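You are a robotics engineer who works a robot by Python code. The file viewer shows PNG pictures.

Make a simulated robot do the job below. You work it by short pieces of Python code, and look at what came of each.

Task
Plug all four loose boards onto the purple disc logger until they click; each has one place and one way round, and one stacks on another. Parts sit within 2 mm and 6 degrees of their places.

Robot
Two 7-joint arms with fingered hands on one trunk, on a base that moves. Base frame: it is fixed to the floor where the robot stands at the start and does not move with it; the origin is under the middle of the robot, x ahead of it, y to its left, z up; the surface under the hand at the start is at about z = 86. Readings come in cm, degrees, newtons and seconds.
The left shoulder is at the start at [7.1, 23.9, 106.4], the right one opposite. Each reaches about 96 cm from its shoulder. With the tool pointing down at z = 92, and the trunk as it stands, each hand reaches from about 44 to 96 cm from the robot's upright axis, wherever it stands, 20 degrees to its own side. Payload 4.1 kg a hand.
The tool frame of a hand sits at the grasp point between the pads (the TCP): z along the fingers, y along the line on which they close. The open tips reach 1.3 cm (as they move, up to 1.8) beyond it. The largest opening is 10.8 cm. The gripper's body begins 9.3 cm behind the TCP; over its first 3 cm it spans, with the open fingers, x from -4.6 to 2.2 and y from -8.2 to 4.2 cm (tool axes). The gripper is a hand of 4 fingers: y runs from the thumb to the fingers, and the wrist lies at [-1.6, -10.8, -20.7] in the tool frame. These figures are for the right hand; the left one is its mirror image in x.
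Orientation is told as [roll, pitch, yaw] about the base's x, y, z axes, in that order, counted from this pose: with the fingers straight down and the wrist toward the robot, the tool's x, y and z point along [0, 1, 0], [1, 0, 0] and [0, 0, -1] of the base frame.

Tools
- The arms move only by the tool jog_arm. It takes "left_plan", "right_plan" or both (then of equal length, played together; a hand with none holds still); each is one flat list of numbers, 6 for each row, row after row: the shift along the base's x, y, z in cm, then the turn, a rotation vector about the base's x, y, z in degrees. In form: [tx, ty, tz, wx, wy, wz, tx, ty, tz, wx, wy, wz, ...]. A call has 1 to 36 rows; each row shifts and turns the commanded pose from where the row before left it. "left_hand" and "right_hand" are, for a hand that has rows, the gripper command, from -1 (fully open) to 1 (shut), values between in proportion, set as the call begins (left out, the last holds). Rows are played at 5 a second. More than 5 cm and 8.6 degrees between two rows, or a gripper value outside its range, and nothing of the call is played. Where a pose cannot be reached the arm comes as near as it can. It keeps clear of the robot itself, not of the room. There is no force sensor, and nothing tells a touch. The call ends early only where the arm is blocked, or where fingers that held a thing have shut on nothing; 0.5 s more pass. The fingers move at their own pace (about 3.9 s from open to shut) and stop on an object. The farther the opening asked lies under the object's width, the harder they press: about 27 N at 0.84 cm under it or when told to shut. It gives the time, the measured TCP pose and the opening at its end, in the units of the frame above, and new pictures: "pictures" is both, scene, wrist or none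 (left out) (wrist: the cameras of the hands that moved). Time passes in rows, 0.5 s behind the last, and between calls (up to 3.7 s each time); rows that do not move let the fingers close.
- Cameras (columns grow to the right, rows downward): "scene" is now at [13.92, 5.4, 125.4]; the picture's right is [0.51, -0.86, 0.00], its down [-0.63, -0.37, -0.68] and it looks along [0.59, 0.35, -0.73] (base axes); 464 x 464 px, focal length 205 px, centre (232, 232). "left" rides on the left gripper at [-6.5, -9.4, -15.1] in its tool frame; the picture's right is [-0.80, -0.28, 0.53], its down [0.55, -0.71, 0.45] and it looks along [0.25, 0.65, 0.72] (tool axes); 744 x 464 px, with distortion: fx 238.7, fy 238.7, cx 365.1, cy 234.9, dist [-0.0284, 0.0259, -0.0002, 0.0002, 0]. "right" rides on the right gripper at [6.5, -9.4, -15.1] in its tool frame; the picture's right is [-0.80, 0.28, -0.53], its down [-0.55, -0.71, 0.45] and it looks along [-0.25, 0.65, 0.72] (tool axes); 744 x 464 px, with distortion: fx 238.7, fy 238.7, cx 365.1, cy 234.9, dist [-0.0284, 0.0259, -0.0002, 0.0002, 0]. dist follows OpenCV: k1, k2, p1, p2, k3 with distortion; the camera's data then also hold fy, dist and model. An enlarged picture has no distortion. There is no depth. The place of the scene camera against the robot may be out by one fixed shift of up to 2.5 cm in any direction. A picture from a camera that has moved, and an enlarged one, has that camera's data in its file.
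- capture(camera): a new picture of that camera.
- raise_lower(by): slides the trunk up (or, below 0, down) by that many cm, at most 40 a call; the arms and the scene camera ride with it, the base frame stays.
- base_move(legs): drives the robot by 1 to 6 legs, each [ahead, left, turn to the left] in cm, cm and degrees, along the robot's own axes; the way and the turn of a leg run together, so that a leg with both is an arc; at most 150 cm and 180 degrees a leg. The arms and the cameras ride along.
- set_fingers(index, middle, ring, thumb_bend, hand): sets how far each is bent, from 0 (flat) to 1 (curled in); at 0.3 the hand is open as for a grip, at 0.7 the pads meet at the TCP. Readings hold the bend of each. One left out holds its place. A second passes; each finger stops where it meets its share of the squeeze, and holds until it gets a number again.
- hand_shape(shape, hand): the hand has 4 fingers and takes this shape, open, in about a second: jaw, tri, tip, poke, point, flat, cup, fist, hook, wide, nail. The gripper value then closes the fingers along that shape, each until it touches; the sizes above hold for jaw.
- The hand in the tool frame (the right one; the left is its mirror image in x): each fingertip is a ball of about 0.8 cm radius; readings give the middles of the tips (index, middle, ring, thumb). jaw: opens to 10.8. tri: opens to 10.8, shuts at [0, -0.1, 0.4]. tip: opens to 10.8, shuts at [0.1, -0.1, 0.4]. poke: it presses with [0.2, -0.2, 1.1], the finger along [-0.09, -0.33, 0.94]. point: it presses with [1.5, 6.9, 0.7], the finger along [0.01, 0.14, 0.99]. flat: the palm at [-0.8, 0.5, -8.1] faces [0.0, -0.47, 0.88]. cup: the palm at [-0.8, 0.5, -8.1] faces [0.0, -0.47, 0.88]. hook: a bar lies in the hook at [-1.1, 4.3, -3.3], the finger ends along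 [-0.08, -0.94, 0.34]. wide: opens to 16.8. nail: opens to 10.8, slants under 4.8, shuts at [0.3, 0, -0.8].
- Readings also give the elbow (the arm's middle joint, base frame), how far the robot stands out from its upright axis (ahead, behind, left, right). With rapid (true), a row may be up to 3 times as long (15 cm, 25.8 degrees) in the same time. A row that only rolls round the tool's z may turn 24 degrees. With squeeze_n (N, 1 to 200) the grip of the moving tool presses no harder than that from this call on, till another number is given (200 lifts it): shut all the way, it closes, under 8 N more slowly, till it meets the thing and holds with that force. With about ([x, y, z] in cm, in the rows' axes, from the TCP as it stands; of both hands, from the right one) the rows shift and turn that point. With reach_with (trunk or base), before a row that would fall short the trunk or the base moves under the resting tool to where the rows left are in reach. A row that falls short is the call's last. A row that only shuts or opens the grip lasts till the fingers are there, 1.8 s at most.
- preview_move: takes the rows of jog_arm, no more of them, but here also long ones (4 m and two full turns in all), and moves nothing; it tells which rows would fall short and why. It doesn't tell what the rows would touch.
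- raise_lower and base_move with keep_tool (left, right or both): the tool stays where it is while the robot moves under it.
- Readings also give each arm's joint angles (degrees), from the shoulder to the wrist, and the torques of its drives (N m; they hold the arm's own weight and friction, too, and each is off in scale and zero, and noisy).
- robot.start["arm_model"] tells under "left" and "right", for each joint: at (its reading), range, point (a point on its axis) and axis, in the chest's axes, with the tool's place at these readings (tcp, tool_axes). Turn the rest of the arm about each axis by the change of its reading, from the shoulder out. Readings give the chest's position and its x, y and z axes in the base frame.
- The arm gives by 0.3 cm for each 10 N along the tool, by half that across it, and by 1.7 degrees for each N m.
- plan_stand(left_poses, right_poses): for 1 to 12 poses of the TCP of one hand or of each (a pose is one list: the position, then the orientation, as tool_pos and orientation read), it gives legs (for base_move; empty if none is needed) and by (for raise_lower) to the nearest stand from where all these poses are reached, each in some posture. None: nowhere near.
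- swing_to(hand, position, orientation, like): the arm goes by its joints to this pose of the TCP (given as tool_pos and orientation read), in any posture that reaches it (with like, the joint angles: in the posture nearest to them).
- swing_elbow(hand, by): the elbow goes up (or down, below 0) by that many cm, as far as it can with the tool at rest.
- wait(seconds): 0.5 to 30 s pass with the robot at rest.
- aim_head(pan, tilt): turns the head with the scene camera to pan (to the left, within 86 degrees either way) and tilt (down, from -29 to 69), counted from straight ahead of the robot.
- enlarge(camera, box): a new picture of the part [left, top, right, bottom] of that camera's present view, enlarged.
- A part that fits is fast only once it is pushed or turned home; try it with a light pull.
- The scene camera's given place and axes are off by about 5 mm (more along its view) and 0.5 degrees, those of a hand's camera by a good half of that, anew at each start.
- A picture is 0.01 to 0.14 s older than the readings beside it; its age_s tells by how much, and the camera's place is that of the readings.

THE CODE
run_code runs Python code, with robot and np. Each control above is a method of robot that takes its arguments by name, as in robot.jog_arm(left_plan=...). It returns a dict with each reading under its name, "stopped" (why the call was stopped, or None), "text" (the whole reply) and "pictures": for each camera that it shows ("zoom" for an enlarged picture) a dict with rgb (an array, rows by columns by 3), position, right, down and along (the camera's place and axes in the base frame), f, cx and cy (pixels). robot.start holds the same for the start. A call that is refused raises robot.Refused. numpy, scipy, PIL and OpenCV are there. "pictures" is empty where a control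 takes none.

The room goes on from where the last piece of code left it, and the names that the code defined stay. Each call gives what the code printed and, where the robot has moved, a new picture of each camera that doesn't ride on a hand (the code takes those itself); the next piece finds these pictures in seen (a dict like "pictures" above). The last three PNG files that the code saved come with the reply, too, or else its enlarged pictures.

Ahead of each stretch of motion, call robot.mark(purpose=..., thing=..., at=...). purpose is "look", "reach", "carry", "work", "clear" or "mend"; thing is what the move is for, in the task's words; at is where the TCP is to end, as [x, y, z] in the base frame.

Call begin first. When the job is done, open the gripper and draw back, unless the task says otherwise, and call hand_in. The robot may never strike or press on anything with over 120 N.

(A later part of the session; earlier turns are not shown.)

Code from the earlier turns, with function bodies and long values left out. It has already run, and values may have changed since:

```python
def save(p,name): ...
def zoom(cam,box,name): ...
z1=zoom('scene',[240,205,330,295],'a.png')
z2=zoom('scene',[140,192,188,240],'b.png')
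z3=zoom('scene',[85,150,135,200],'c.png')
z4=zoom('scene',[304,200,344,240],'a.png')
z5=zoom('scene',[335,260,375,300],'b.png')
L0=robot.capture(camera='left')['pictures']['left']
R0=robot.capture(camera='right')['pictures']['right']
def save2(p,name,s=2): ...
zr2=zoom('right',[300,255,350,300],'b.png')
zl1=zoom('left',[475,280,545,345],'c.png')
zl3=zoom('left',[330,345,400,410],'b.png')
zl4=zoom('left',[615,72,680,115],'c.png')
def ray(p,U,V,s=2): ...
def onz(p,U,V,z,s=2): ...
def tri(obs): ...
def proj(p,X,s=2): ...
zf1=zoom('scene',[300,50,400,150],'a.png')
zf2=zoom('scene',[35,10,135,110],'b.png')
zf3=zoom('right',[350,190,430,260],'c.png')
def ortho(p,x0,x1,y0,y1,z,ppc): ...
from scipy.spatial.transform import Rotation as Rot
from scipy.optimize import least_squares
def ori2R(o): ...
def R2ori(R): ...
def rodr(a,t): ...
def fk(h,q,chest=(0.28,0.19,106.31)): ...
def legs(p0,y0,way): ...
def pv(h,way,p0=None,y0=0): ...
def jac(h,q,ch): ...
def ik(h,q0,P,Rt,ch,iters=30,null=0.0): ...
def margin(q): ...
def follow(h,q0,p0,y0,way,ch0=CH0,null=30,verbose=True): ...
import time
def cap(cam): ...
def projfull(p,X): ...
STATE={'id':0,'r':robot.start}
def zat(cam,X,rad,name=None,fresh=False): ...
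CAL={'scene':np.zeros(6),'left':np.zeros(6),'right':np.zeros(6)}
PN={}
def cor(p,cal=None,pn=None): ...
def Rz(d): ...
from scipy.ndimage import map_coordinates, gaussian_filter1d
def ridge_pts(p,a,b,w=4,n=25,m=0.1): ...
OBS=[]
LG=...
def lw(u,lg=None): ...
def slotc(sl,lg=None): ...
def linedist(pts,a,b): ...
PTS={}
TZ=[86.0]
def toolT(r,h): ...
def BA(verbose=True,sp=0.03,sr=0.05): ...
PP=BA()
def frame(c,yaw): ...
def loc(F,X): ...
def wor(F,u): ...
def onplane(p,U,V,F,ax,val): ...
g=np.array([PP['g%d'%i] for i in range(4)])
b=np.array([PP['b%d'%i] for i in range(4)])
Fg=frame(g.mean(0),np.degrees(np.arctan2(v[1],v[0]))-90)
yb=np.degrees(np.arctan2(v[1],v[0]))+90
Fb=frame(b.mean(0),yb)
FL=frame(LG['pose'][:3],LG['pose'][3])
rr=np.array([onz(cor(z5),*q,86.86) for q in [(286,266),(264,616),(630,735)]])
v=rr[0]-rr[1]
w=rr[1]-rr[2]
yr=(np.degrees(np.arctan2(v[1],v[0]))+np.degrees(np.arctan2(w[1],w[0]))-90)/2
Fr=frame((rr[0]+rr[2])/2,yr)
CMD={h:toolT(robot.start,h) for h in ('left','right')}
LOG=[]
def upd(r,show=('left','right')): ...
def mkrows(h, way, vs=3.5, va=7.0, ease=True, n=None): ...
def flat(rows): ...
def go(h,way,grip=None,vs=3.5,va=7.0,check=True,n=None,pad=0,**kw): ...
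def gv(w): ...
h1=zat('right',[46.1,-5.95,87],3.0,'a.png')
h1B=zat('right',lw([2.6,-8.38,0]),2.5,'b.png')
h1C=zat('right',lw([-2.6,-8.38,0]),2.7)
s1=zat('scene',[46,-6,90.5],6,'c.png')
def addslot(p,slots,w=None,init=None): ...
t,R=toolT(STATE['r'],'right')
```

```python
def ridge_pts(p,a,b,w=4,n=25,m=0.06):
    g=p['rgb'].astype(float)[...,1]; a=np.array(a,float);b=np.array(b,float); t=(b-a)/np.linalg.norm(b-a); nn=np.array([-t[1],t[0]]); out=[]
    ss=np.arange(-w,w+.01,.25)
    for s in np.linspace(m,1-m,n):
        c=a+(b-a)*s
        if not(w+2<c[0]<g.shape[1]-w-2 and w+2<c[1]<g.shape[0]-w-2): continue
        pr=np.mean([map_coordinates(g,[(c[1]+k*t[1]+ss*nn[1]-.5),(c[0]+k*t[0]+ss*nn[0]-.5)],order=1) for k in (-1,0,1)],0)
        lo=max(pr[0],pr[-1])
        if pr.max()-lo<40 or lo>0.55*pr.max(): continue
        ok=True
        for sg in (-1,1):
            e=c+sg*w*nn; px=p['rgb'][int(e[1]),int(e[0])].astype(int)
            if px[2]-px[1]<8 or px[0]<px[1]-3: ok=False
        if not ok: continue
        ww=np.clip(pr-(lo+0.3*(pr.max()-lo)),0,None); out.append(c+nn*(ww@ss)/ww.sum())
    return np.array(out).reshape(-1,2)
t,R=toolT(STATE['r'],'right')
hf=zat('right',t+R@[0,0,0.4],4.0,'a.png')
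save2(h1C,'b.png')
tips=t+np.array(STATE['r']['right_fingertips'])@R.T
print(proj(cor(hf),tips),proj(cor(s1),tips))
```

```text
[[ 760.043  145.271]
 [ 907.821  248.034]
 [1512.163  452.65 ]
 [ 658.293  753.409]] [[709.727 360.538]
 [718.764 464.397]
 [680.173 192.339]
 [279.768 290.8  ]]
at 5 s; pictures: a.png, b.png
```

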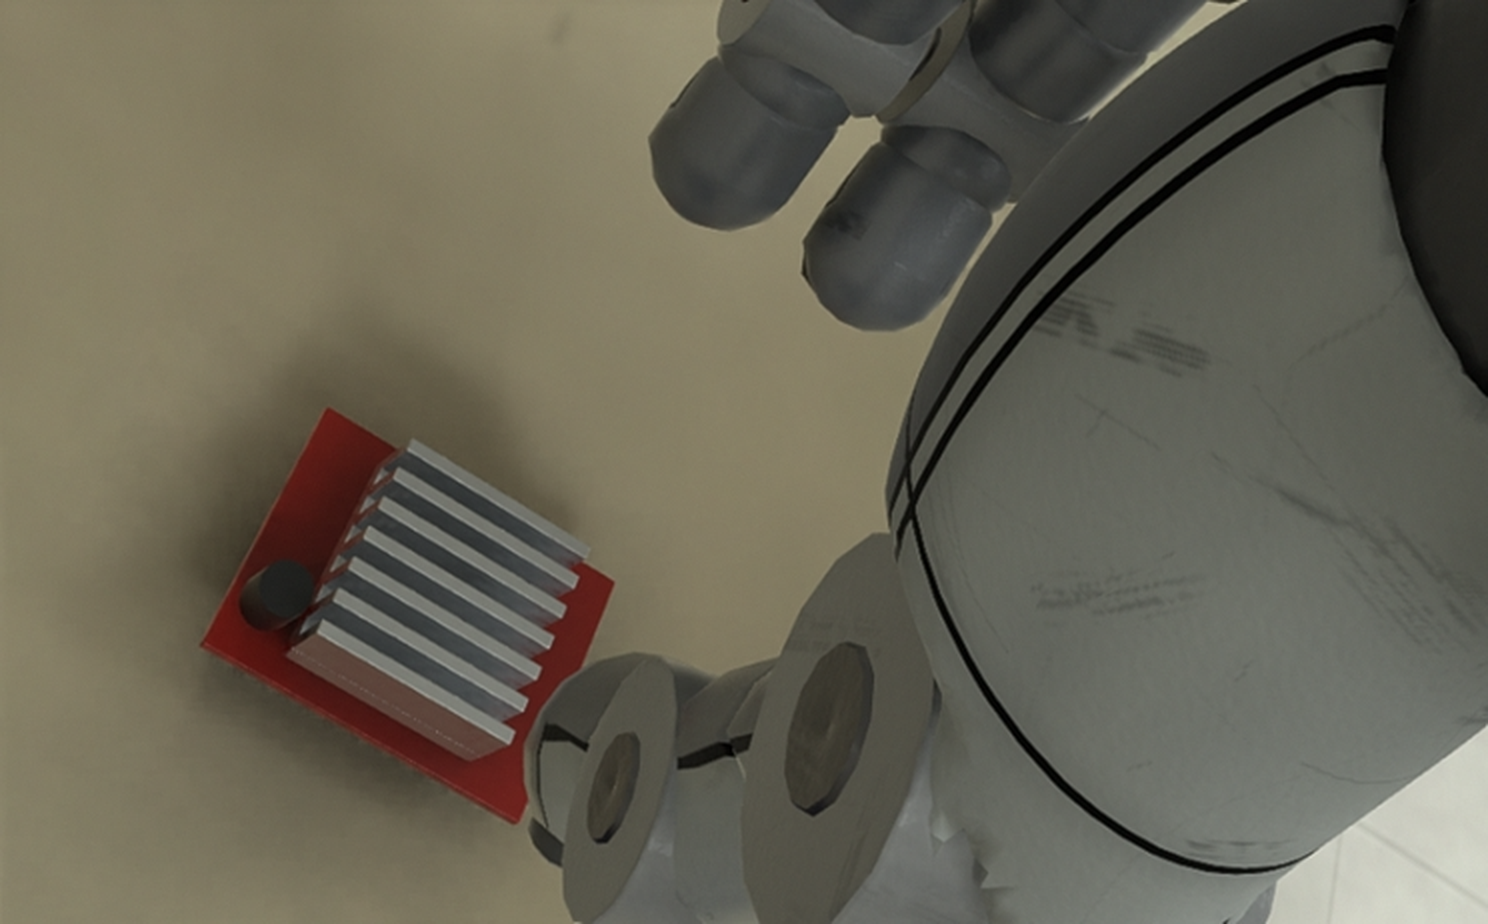

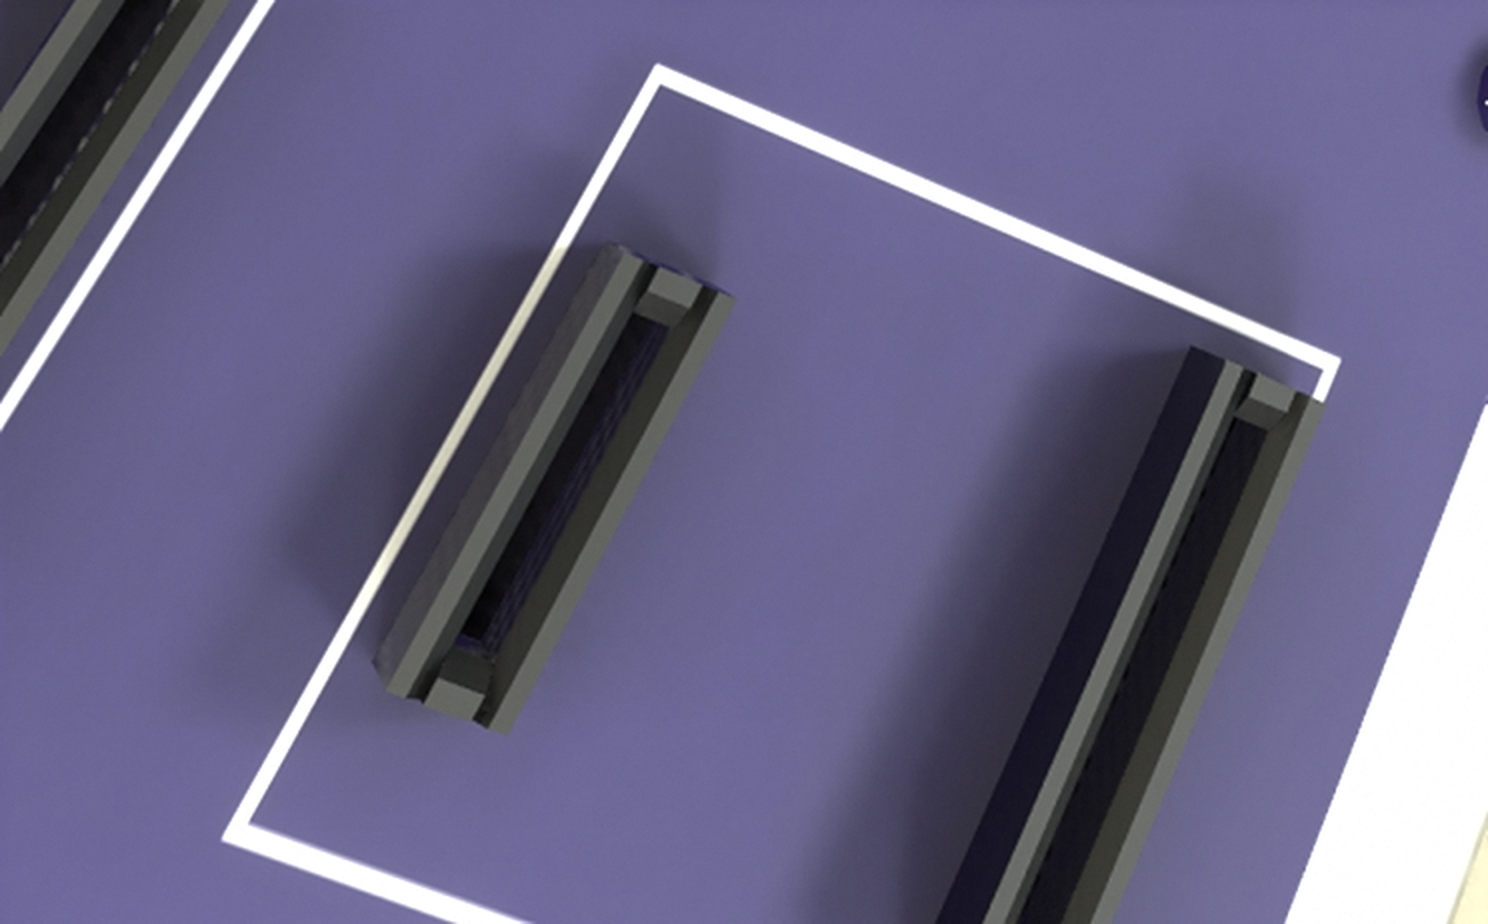

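```python
addslot(h1B,'B',w=14,init=[(895,21),(1275,190),(858,837),(389,673)])
addslot(h1C,'C',w=16,init=[(234,833),(660,75),(1331,365),(1050,1085)])
# corner order for h1B must be 0:(+,+) 1:(+,-) 2:(-,-) 3:(-,+)
OBS[:]=[(p,sl,((i+1)%4 if p is h1B else i),pts) for p,sl,i,pts in OBS]
sL=zat('scene',lw([0,-4,0]),8.5); addslot(sL,'ABC',w=4)
PTS['r0']=[(z5,286,266),(h1,403,471),(s1,197,432)];PTS['r3']=[(z5,264,616),(h1,913,757),(s1,184,626)];PTS['r2']=[(z5,630,735),(h1,1069,372),(s1,388,691)]
TIPC=[(hf,'right',0,728,152),(hf,'right',1,882,254),(s1,'right',1,676,453),(s1,'right',2,648,199),(s1,'right',3,260,280),(zf1,'right',1,426,561),(zf1,'right',2,548,548),(zf1,'right',3,255,785),(zf3,'right',0,468,487),(zf3,'right',1,662,624),(zf2,'left',0,806,675),(zf2,'left',3,216,783)]
HE={'right':np.array([6.53,-9.36,-15.06]),'left':np.array([-6.53,-9.36,-15.06])}
RHE={h:toolT(robot.start,h)[1].T@np.array([p['right'],p['down'],p['along']]).T for h,p in (('right',R0),('left',L0))}
def BA(verbose=True,sp=0.07,sr=0.08):
    keys=sorted({(o[0]['cam'],o[0]['sid']) for o in OBS}|{(o[0]['cam'],o[0]['sid']) for v in PTS.values() for o in v}|{(o[0]['cam'],o[0]['sid']) for o in TIPC})
    tk=sorted({(o[1],o[0]['sid']) for o in TIPC})
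    names=list(PTS); P0=[tri([(cor(p),U,V) for p,U,V in PTS[k]])[0] for k in names]
    x0=np.r_[CAL['scene'],CAL['left'],CAL['right'],LG['pose'],LG['A'][2:],LG['B'],LG['C'],TZ[0],np.concatenate([PN.get(k,np.zeros(6)) for k in keys]),np.ravel(P0),np.zeros(3*len(tk))]
    def un(x):
        cal={'scene':x[:6],'left':x[6:12],'right':x[12:18]}; lg={'pose':x[18:22],'A':np.r_[0,0,x[22:24]],'B':x[24:28],'C':x[28:32]}
        pn={k:x[33+6*i:39+6*i] for i,k in enumerate(keys)}; P=x[33+6*len(keys):].reshape(-1,3); return cal,lg,x[32],pn,P[:len(names)],dict(zip(tk,P[len(names):]))
    TT={id(o):toolT(o[0]['r'],o[1]) for o in TIPC}
    def res(x,parts=False):
        cal,lg,tz,pn,P,tn=un(x); cache={}
        def C(p):
            if id(p) not in cache: cache[id(p)]=cor(p,cal,pn)
            return cache[id(p)]
        sc={s:slotc(s,lg) for s in 'ABC'}; r1=[]
        for p,sl,i,pts in OBS:
            c=proj(C(p),sc[sl],1); r1.append(linedist(pts,c[i],c[(i+1)%4])/max(0.4,p['f']/2000))
        r2=[]
        for k,X in zip(names,P):
            for p,U,V in PTS[k]: r2.append((proj(C(p),X)-[U,V])/2)
            if k[0]=='t': r2.append([(X[2]-tz)/0.01])
            if k[0] in 'rgb': r2.append([(X[2]-tz-0.87)/0.02])
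        r4=[]
        for o in TIPC:
            p,h,i,U,V=o; t,R=TT[id(o)]; X=t+tn[(h,p['sid'])]+R@np.array(p['r'][h+'_fingertips'][i]); q=C(p)
            r4.append((proj(q,X)-[U,V])/2/q['f']*((X-q['position'])@q['along'])/0.06)
        r3=[cal['scene']/[1.5,1.5,1.5,.5,.5,.5],cal['left']/[.2,.2,.3,.25,.25,.25],cal['right']/[.2,.2,.3,.25,.25,.25],[(tz-86)/0.5]]+[pn[k]/([sp]*3+[sr]*3) for k in keys]+[v/0.07 for v in tn.values()]
        out=[np.concatenate(r) for r in (r1,r2,r3,r4)]
        return out if parts else np.concatenate(out)
    s=least_squares(res,x0,loss='soft_l1',f_scale=3,max_nfev=30); cal,lg,tz,pn,P,tn=un(s.x); CAL.update(cal);LG.update(lg);TZ[0]=tz;PN.update(pn)
    sd=np.sqrt(np.diag(np.linalg.inv(s.jac.T@s.jac)))
    if verbose:
        pr=res(s.x,True)
        print('nfev',s.nfev,'rms',[round(float(np.sqrt(np.mean(r**2))),2) for r in pr if len(r)]);print(CAL);print('sd',sd[:22]);print(LG,'table',tz,sd[32])
        for k in keys[-8:]: print(k,PN[k])
        print(tn); print('tipres',(pr[3]*.06).reshape(-1,2).round(2).tolist())
    return dict(zip(names,P))
t0=time.time();PP=BA(); print(PP,time.time()-t0)
```

```text
[19, 0, 20, 9]
[25, 25, 0, 5]
[7, 25, 23, 25, 9, 14, 17, 22, 9, 18, 25, 24]
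nfev 21 rms [0.07, 0.42, 0.52, 1.34]
{'scene': array([ 0.315,  0.166, -1.042,  0.367,  0.133,  0.474]), 'left': array([-0.131, -0.061,  0.183,  0.305,  0.018,  0.267]), 'right': array([ 0.292, -0.222, -0.467, -0.204,  0.027, -0.07 ])}
sd [0.106 0.082 0.084 0.081 0.104 0.093 0.123 0.097 0.106 0.108 0.098 0.112
 0.074 0.074 0.07  0.105 0.104 0.115 0.055 0.048 0.075 0.108]
{'pose': array([47.415, 13.359, 88.209,  6.513]), 'A': array([0.   , 0.   , 1.579, 3.19 ]), 'B': array([ 2.615, -8.432,  1.384,  1.78 ]), 'C': array([-2.604, -8.429,  1.983,  1.479])} table 86.09426123659628 0.07749693301219207
('left', 0) [-0.016 -0.007  0.01   0.029  0.002  0.026]
('right', 0) [ 0.018 -0.003 -0.069 -0.014  0.038 -0.004]
('right', 2) [ 0.014 -0.023  0.044 -0.006 -0.035 -0.003]
('scene', 0) [ 0.01   0.013 -0.006  0.022 -0.003  0.007]
('scene', 2) [-0.009 -0.013  0.004 -0.012  0.007  0.005]
{('left', 0): array([-0.015,  0.005, -0.055]), ('right', 0): array([0.026, 0.022, 0.013]), ('right', 2): array([ 0.013,  0.009, -0.012])}
tipres [[0.02, 0.02], [-0.04, 0.02], [0.16, 0.03], [-0.02, -0.14], [-0.07, 0.08], [0.08, -0.12], [0.07, 0.03], [-0.15, 0.13], [-0.08, 0.02], [0.07, -0.03], [0.04, 0.06], [-0.03, -0.1]]
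{'t1': array([55.096, 17.267, 86.095]), 't2': array([45.969, 20.261, 86.094]), 't3': array([43.682, 41.165, 86.094]), 't4': array([43.346, 80.374, 86.094]), 'g0': array([42.248, 47.145, 86.966]), 'g1': array([42.982, 40.796, 86.965]), 'g2': array([39.825, 40.414, 86.968]), 'g3': array([39.089, 46.779, 86.972]), 'b0': array([62.982,  6.172, 86.96 ]), 'b1': array([64.451,  3.746, 86.962]), 'b2': array([61.34 ,  1.913, 86.966]), 'b3': array([59.892,  4.332, 86.962]), 'r0': array([47.834, -4.552, 86.963]), 'r3': array([43.867, -5.03 , 86.95 ]), 'r2': array([44.213, -7.989, 86.981])} 3.1249451637268066
at 5 s; pictures: 048_zoom.png
```

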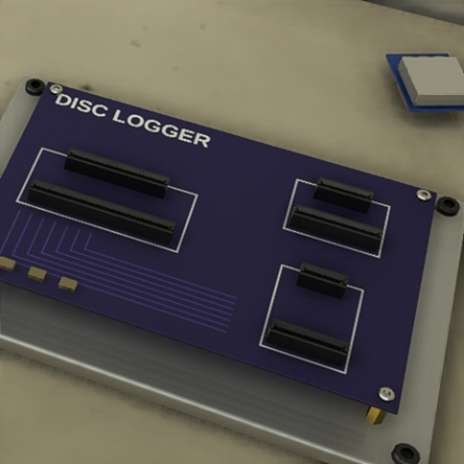

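```python
def meas(h): return toolT(STATE['r'],h)
OFF={'left':np.zeros(3),'right':meas('right')[0]-CMD['right'][0]}
r=go('right',[(np.array([46.06,-6.27,88.08])-OFF['right'],-83.2)],vs=1.6)
t,R=meas('right')
h2=zat('right',[46.02,-6.27,87.3],3.8,'a.png'); s2=zat('scene',[46.02,-6.27,87.3],4.5,'b.png')
```

```text
t 6.4 stopped None chest [0.29, 0.18, 106.32] base [0.06, 0.17, -0.2]
right [46.2, -6.35, 88.01] [0.0, -0.2, -83.0] w 4.26 cmd [46.21 -6.02 87.86] [  0.    0.  -83.2]
  tips [[0.89, 2.87, 0.38], [-0.97, 2.87, 0.43], [-2.68, -0.76, -6.01], [-0.2, -2.88, 0.37]] bend [0.55, 0.55, 0.95, 0.54]
  q [115.9, 30.7, -106.9, 105.1, -73.8, 93.6, -10.9] tau [19.22, 8.66, 7.83, -4.79, 0.77, 0.66, 0.14] elbow [43.52, -24.09, 126.21]
   right joints allow a turn about the tool's z of : [240.0, -130.0]
at 6 s; pictures: scene, a.png, b.png
```

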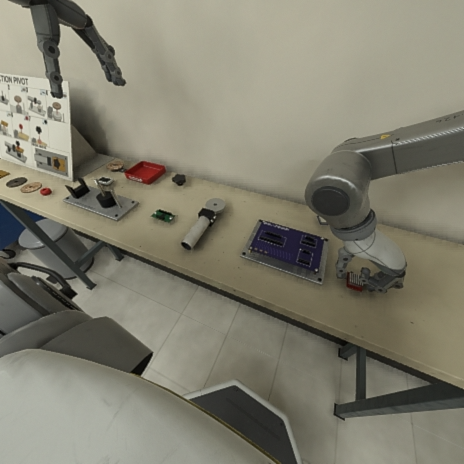

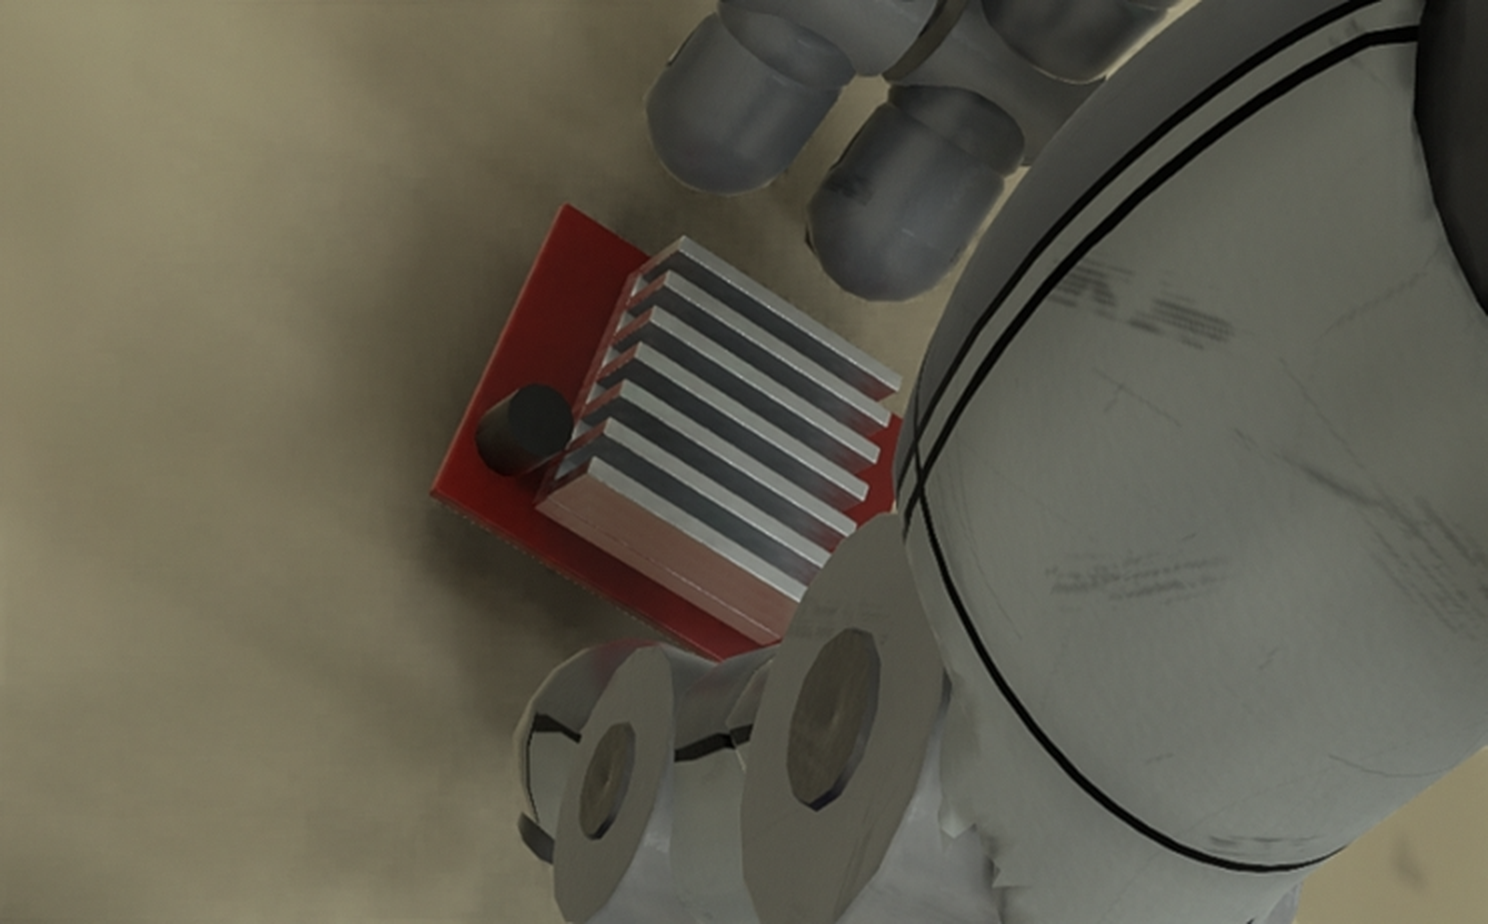

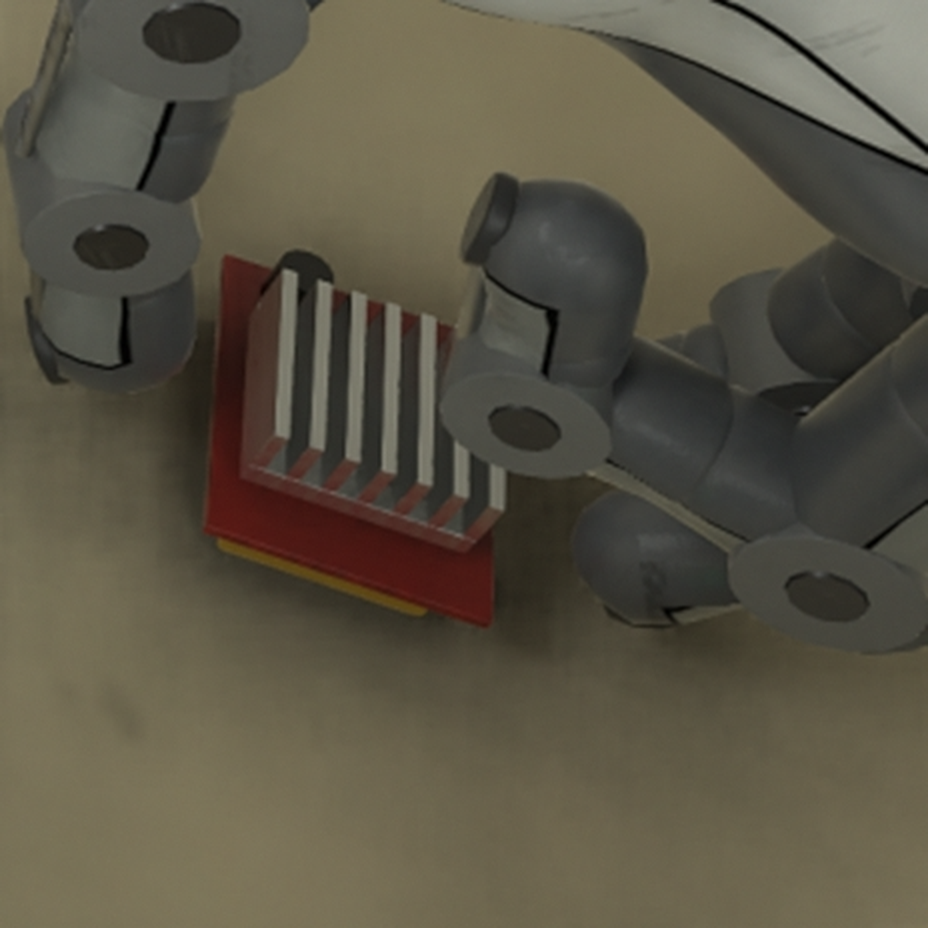

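```python
rr=np.array([PP[k] for k in ('r0','r3','r2')]); Fr=frame((rr[0]+rr[2])/2,6.75)
for a,c in [((363,285),(589,453)),((352,496),(901,633)),((646,591),(1030,319)),((646,375),(741,141)),((310,549),(834,661)),((320,345),(537,490))]:
    print(loc(Fr,tri([(cor(z5),*a),(cor(h1),*c)])[0]))
def fitpose(F0,obs,sp=0.07,sr=0.08,verbose=True):
    # obs: list of (pic, model pt, U,V); free pose noise for each camera shot
    keys=sorted({(o[0]['cam'],o[0]['sid']) for o in obs})
    def un(x): return (F0[0]+x[:3],Rot.from_rotvec(np.radians(x[3:6])).as_matrix()@F0[1]),{k:x[6+6*i:12+6*i] for i,k in enumerate(keys)}
    def res(x):
        F,pn=un(x); r=[(proj(cor(p,None,pn),wor(F,m))-[U,V])/2 for p,m,U,V in obs]
        return np.concatenate(r+[pn[k]/(([sp]*3+[sr]*3) if k[0]!='scene' else [.02]*3+[.02]*3) for k in keys])
    s=least_squares(res,np.zeros(6+6*len(keys))); F,pn=un(s.x)
    if verbose: print('F',F[0],Rot.from_matrix(F[1]).as_euler('xyz',degrees=True),'px',(s.fun[:2*len(obs)]*2).round(1),pn)
    return F,pn
ob=[(h2,(2,-1.5,0),566,204),(h2,(2,1.5,0),432,490),(h2,(1.2,-1.2,1),683,236),(h2,(-1.2,-1.2,1),902,381),(h2,(1.2,1.2,1),588,472),(h2,(1.2,1.2,0),535,507),
(s2,(2,1.5,0),224,255),(s2,(-2,1.5,0),205,527),(s2,(-2,-1.5,0),491,624),(s2,(1.2,1.2,1),285,269),(s2,(-1.2,1.2,1),275,434),(s2,(-1.2,-1.2,1),504,510)]
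F,pn=fitpose(Fr,ob)
def tool_from_cam(p,pn):
    h=p['cam']; q=cor(p,{h:np.zeros(6)},pn); Rc=np.array([q['right'],q['down'],q['along']]).T; R=Rc@RHE[h].T; return q['position']-R@HE[h],R
T=tool_from_cam(h2,pn); print(T[0],R2ori(T[1]), 'HE sample',R.T@(h2['position']-t))
print('tips in board',loc(F,wor(T,STATE['r']['right_fingertips'])))
print('middle by pictures',loc(F,tri([(cor(h2,None,pn),888,220),(cor(s2,None,pn),640,556)])[0]))
```

```text
[1.193 1.187 1.014]
[-1.209  1.194  1.017]
[-1.211 -1.183  1.038]
[ 1.194 -1.203  1.01 ]
[-1.186  1.191  0.05 ]
[1.161 1.183 0.031]
F [46.016 -6.274 86.968] [0.509 0.342 6.29 ] px [ 0.4 -0.1  3.   0.6  1.   0.2  0.9 -2.4 -0.6  0.5 -4.6  1.   1.2 -0.8
  1.6 -1.6 -0.4  0.8 -1.3  0.2 -0.5 -0.4 -0.5  1.9] {('right', 3): array([-0.014,  0.001, -0.025,  0.008, -0.004, -0.009]), ('scene', 3): array([ 0.001,  0.002, -0.001, -0.001,  0.001,  0.001])}
[46.191 -6.309 87.837] [  0.033  -0.132 -82.974] HE sample [  6.496  -9.367 -14.893]
tips in board [[ 1.094 -2.908  0.528]
 [-0.765 -2.933  0.466]
 [-2.564  0.747  6.854]
 [-0.07   2.827  0.467]]
middle by pictures [-0.774 -2.862  0.561]
at 6 s; pictures: none, as the robot has not moved
```

```python
def rel(h,d,rv=(0,0,0),**kw):
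    return go(h,[(CMD[h][0]+np.array(d,float),Rot.from_rotvec(np.radians(rv)).as_matrix()@CMD[h][1])],**kw)
r=rel('right',[-0.15,0.02,0.2],grip=1,pad=5,squeeze_n=18)
h3=zat('right',[46.02,-6.27,87.3],3.8,'a.png'); s3=zat('scene',[46.02,-6.27,87.3],4.5,'b.png')
```

```text
t 8.1 stopped None chest [0.29, 0.19, 106.32] base [0.06, 0.17, -0.2]
right [45.97, -6.24, 88.16] [0.0, -0.2, -83.0] w 2.08 cmd [46.06 -6.   88.06] [  0.    0.  -83.2]
  tips [[0.83, 1.61, 0.45], [-0.89, 1.49, 0.42], [-2.75, -0.8, -6.23], [-0.16, -1.83, 0.2]] bend [0.64, 0.64, 0.97, 0.61]
  q [116.1, 30.8, -106.7, 105.4, -73.5, 93.8, -10.7] tau [19.31, 7.96, 7.47, -5.06, 0.82, 0.63, 0.05] elbow [43.55, -23.93, 126.72]
   right joints allow a turn about the tool's z of : [210.0, -130.0]
at 8 s; pictures: scene, a.png, b.png
```

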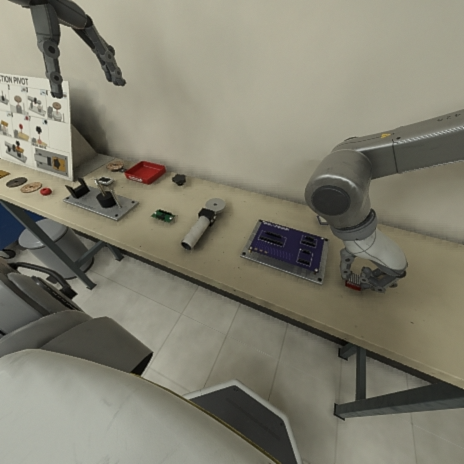

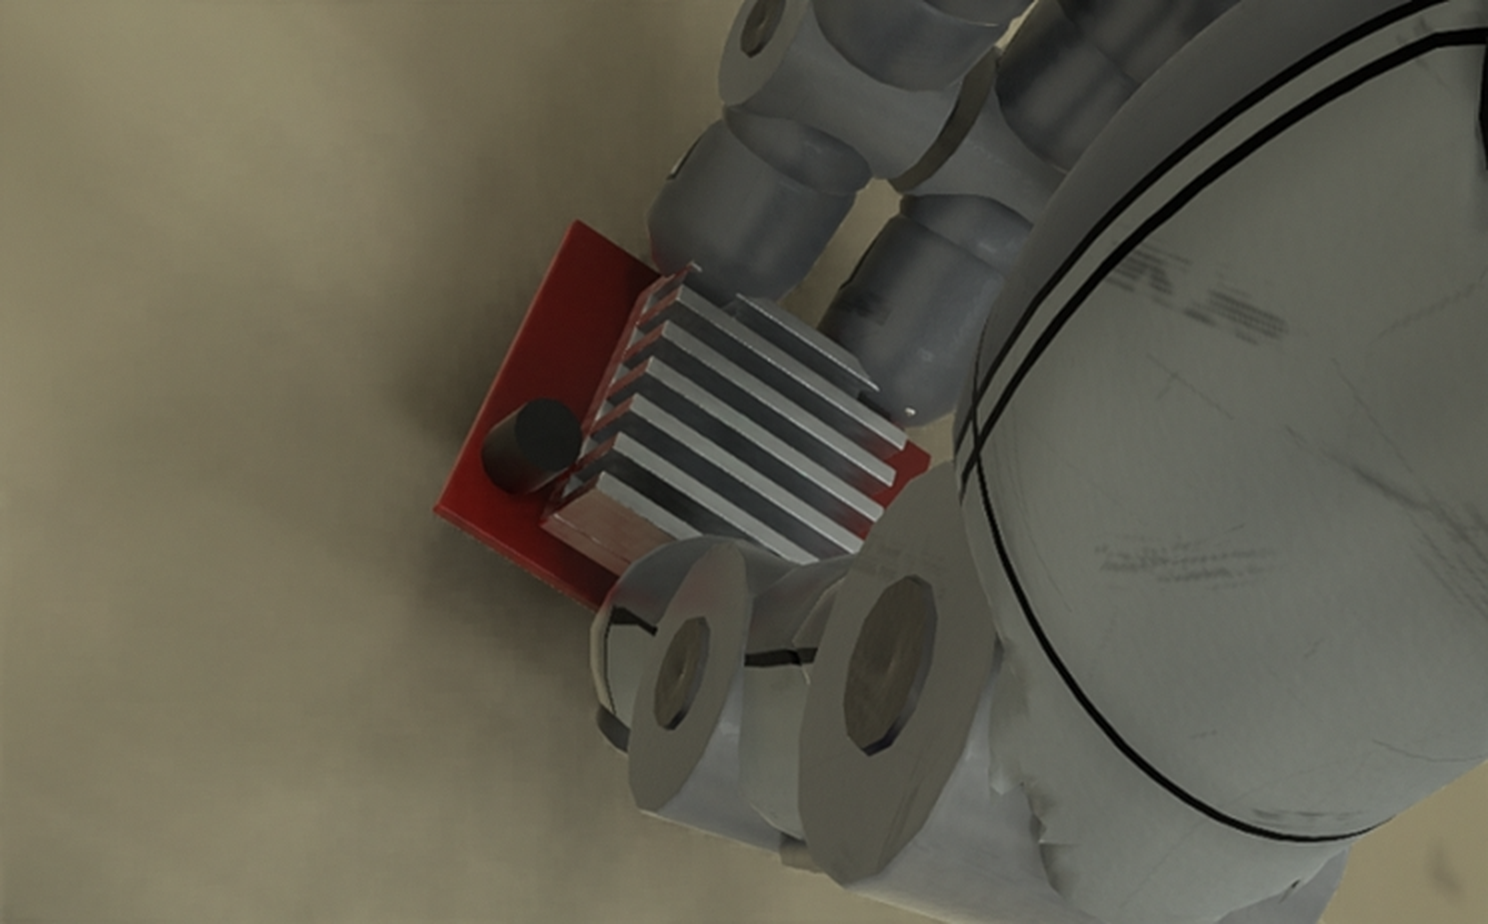

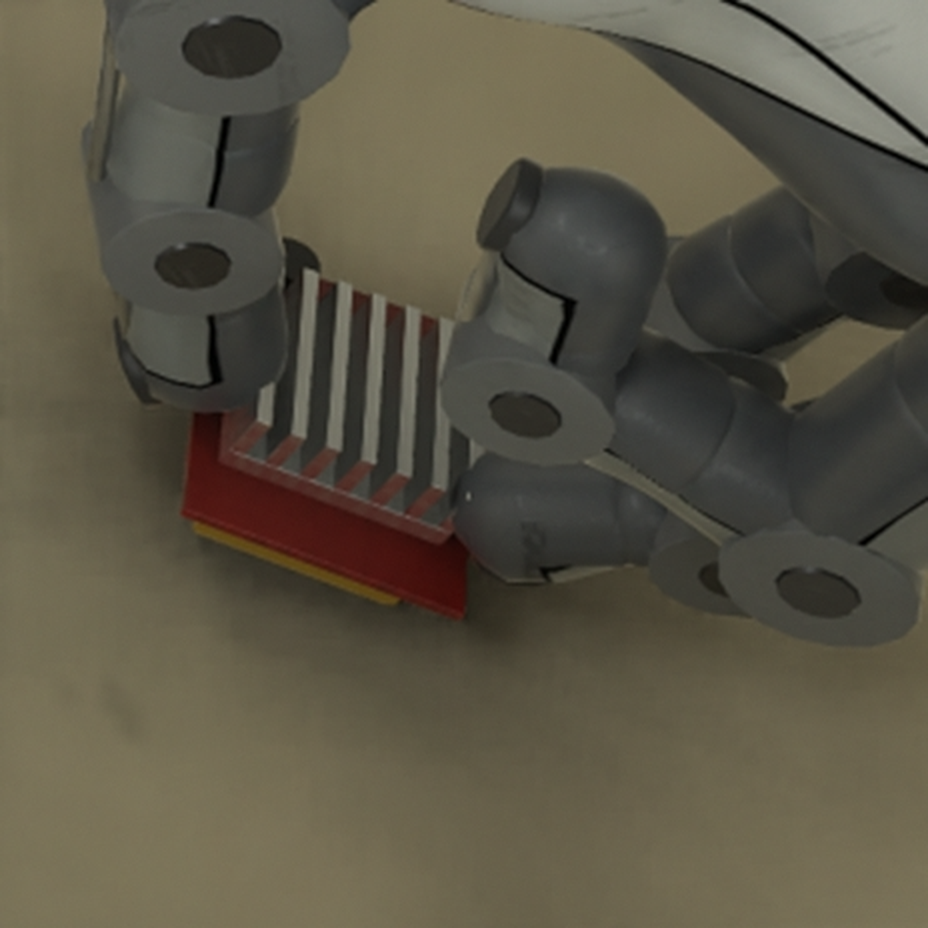

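```python
Cc=lw([*LG['C'][:2],0]); print(Cc)
d=Cc+[0,0,2.1]-np.array([46.0,-6.05,86.97]); P=CMD['right'][0].copy()
robot.mark(purpose='carry',thing='red board',at=[float(v) for v in (meas('right')[0]+d-[0,0,1.23]).round(1)])
r=go('right',[(P+[0,0,2.0],None),(P+[0,1.2,3.9],None),(P+d+[0,-1.0,0.8],None),(P+d,None)],vs=2.0)
h4=zat('right',Cc+[0,0,1.6],3.8,'a.png'); s4=zat('scene',Cc+[0,0,1.2],4.5,'b.png'); h4B=zat('right',lw([2.6,-8.4,0]),3,'c.png')
```

```text
[45.784  4.689 88.209]
t 9.4 stopped stopped in row 5 (right hand): the held thing left the tool; the commanded pose is now the measured one chest [0.41, 0.38, 106.39] base [0.06, 0.17, -0.2]
right [45.81, -3.06, 92.06] [-0.1, -0.4, -83.1] w 0.49 cmd [45.844  4.739 91.399] [  0.    0.  -83.2]
  tips [[0.94, 1.26, 0.44], [-0.93, 0.76, 0.39], [-2.69, -0.86, -5.96], [0.01, -1.27, 0.29]] bend [0.66, 0.69, 0.95, 0.67]
  q [119.3, 28.8, -103.5, 101.4, -69.3, 97.7, -12.5] tau [19.29, 9.76, 8.22, -5.06, 0.66, 0.64, 0.16] elbow [42.32, -22.09, 127.93]
   right joints allow a turn about the tool's z of : [220.0, -150.0]
   stopped in row 5 (right hand) : the held thing left the tool; the commanded pose is now the measured one
at 9 s; pictures: scene, a.png, b.png, c.png
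```

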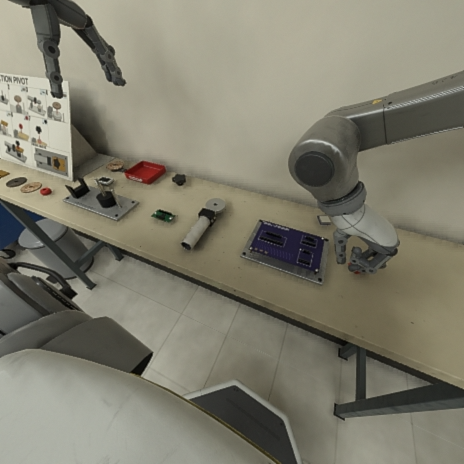

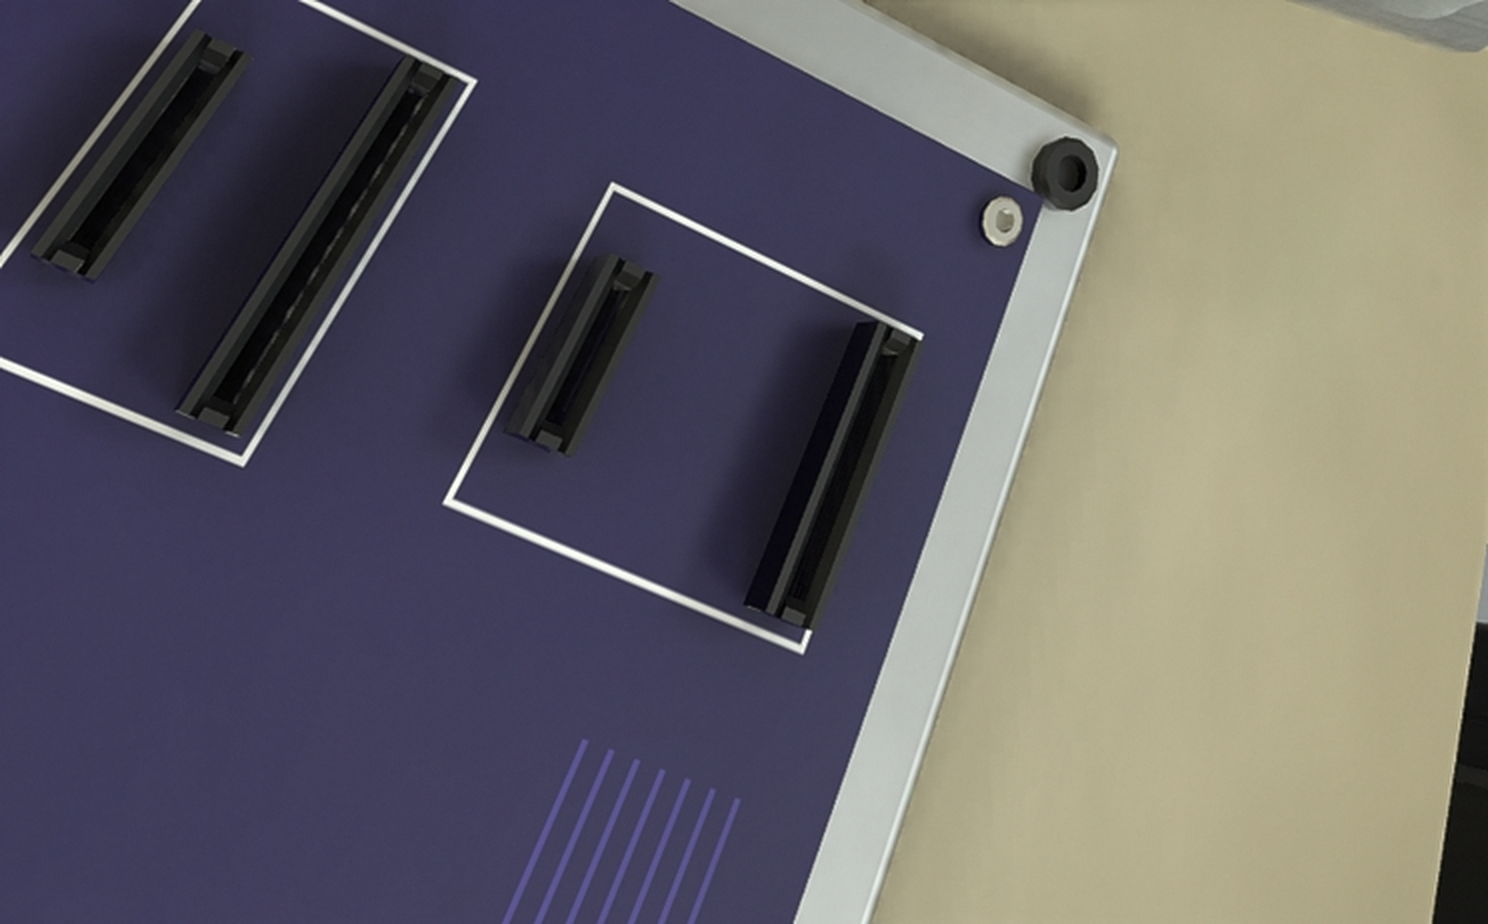

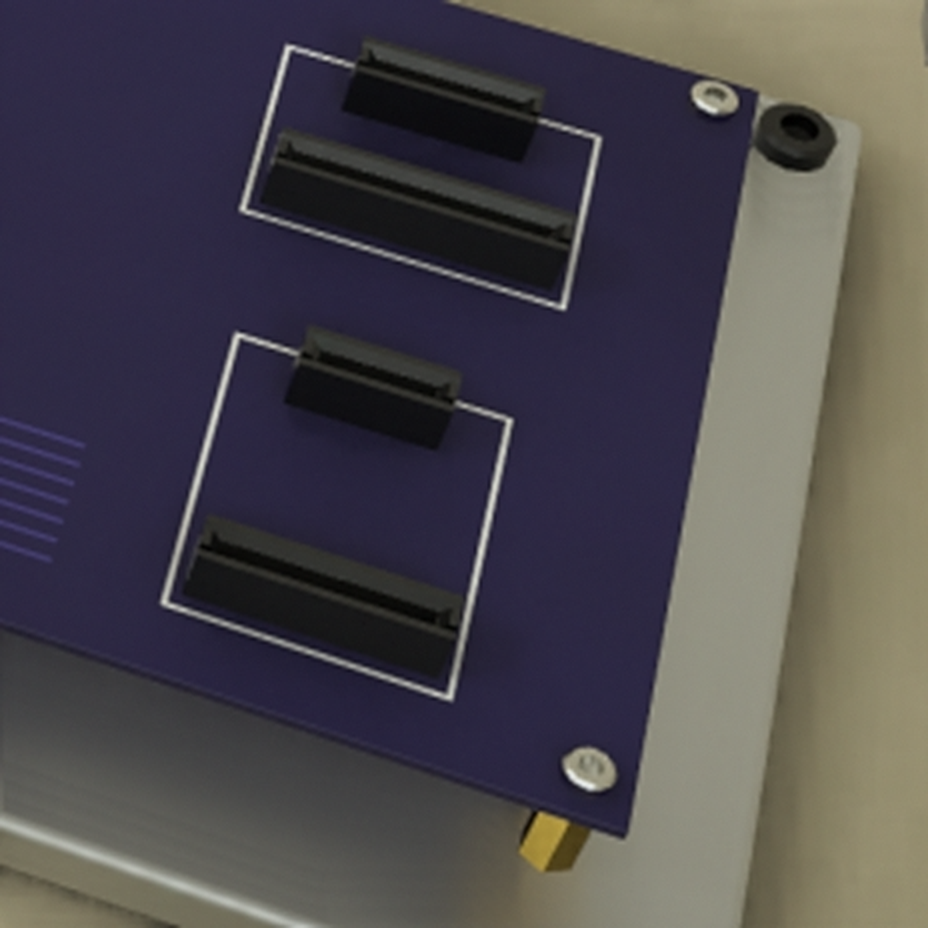

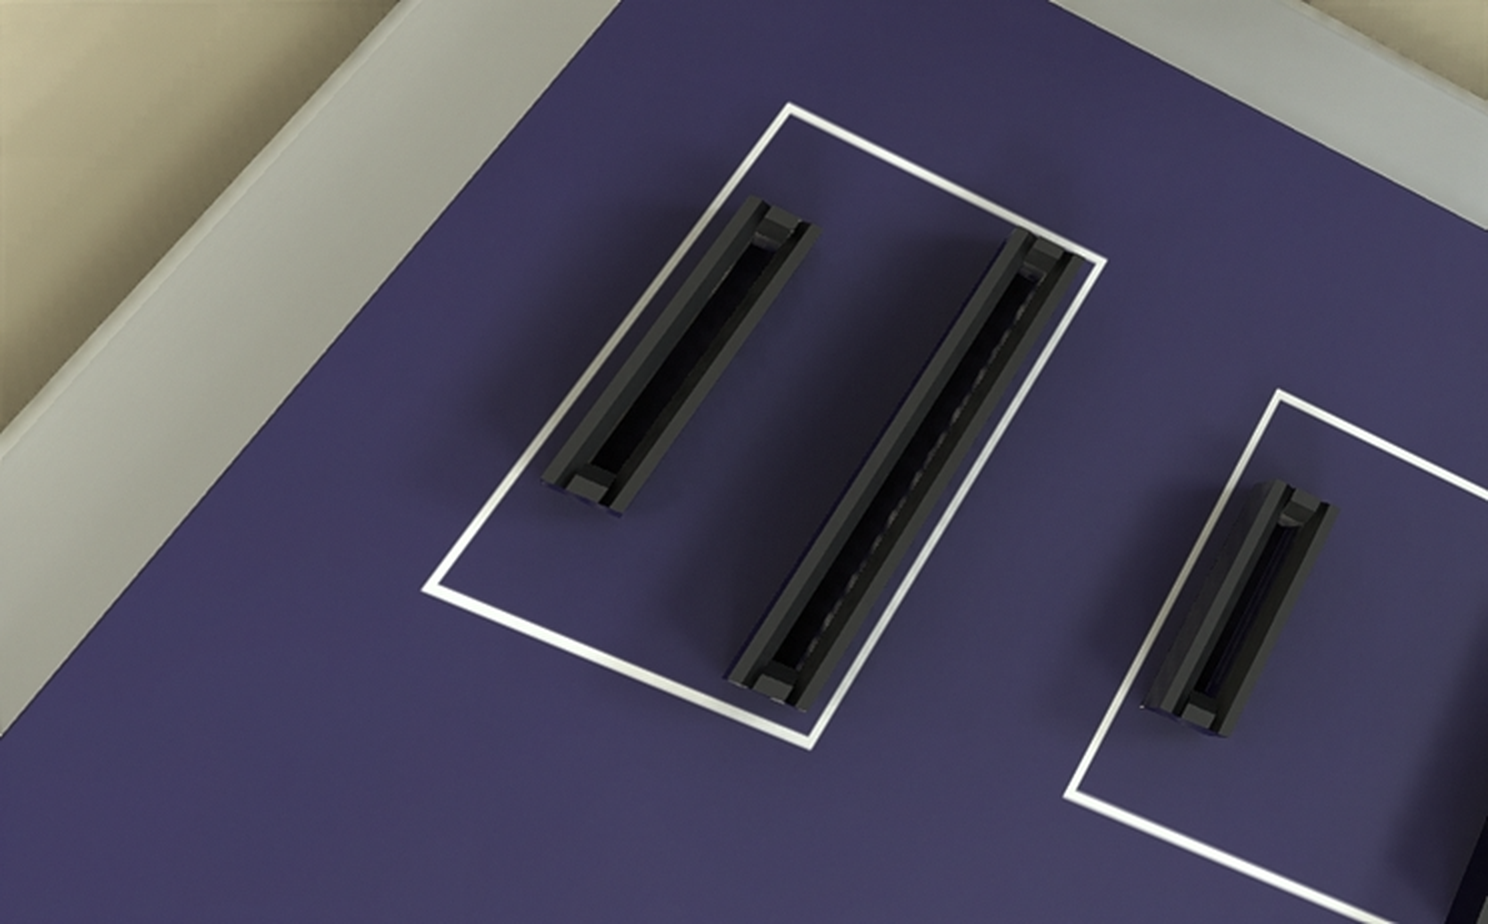

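```python
CMD['right']=meas('right'); OFF['right']=np.zeros(3)
save2(cap('right'),'a.png')
h5=zat('right',[46.5,-6.3,87.3],4.5,'b.png'); s5=zat('scene',[46,-5,89],7,'c.png')
```

```text
at 9 s; pictures: a.png, b.png, c.png
```

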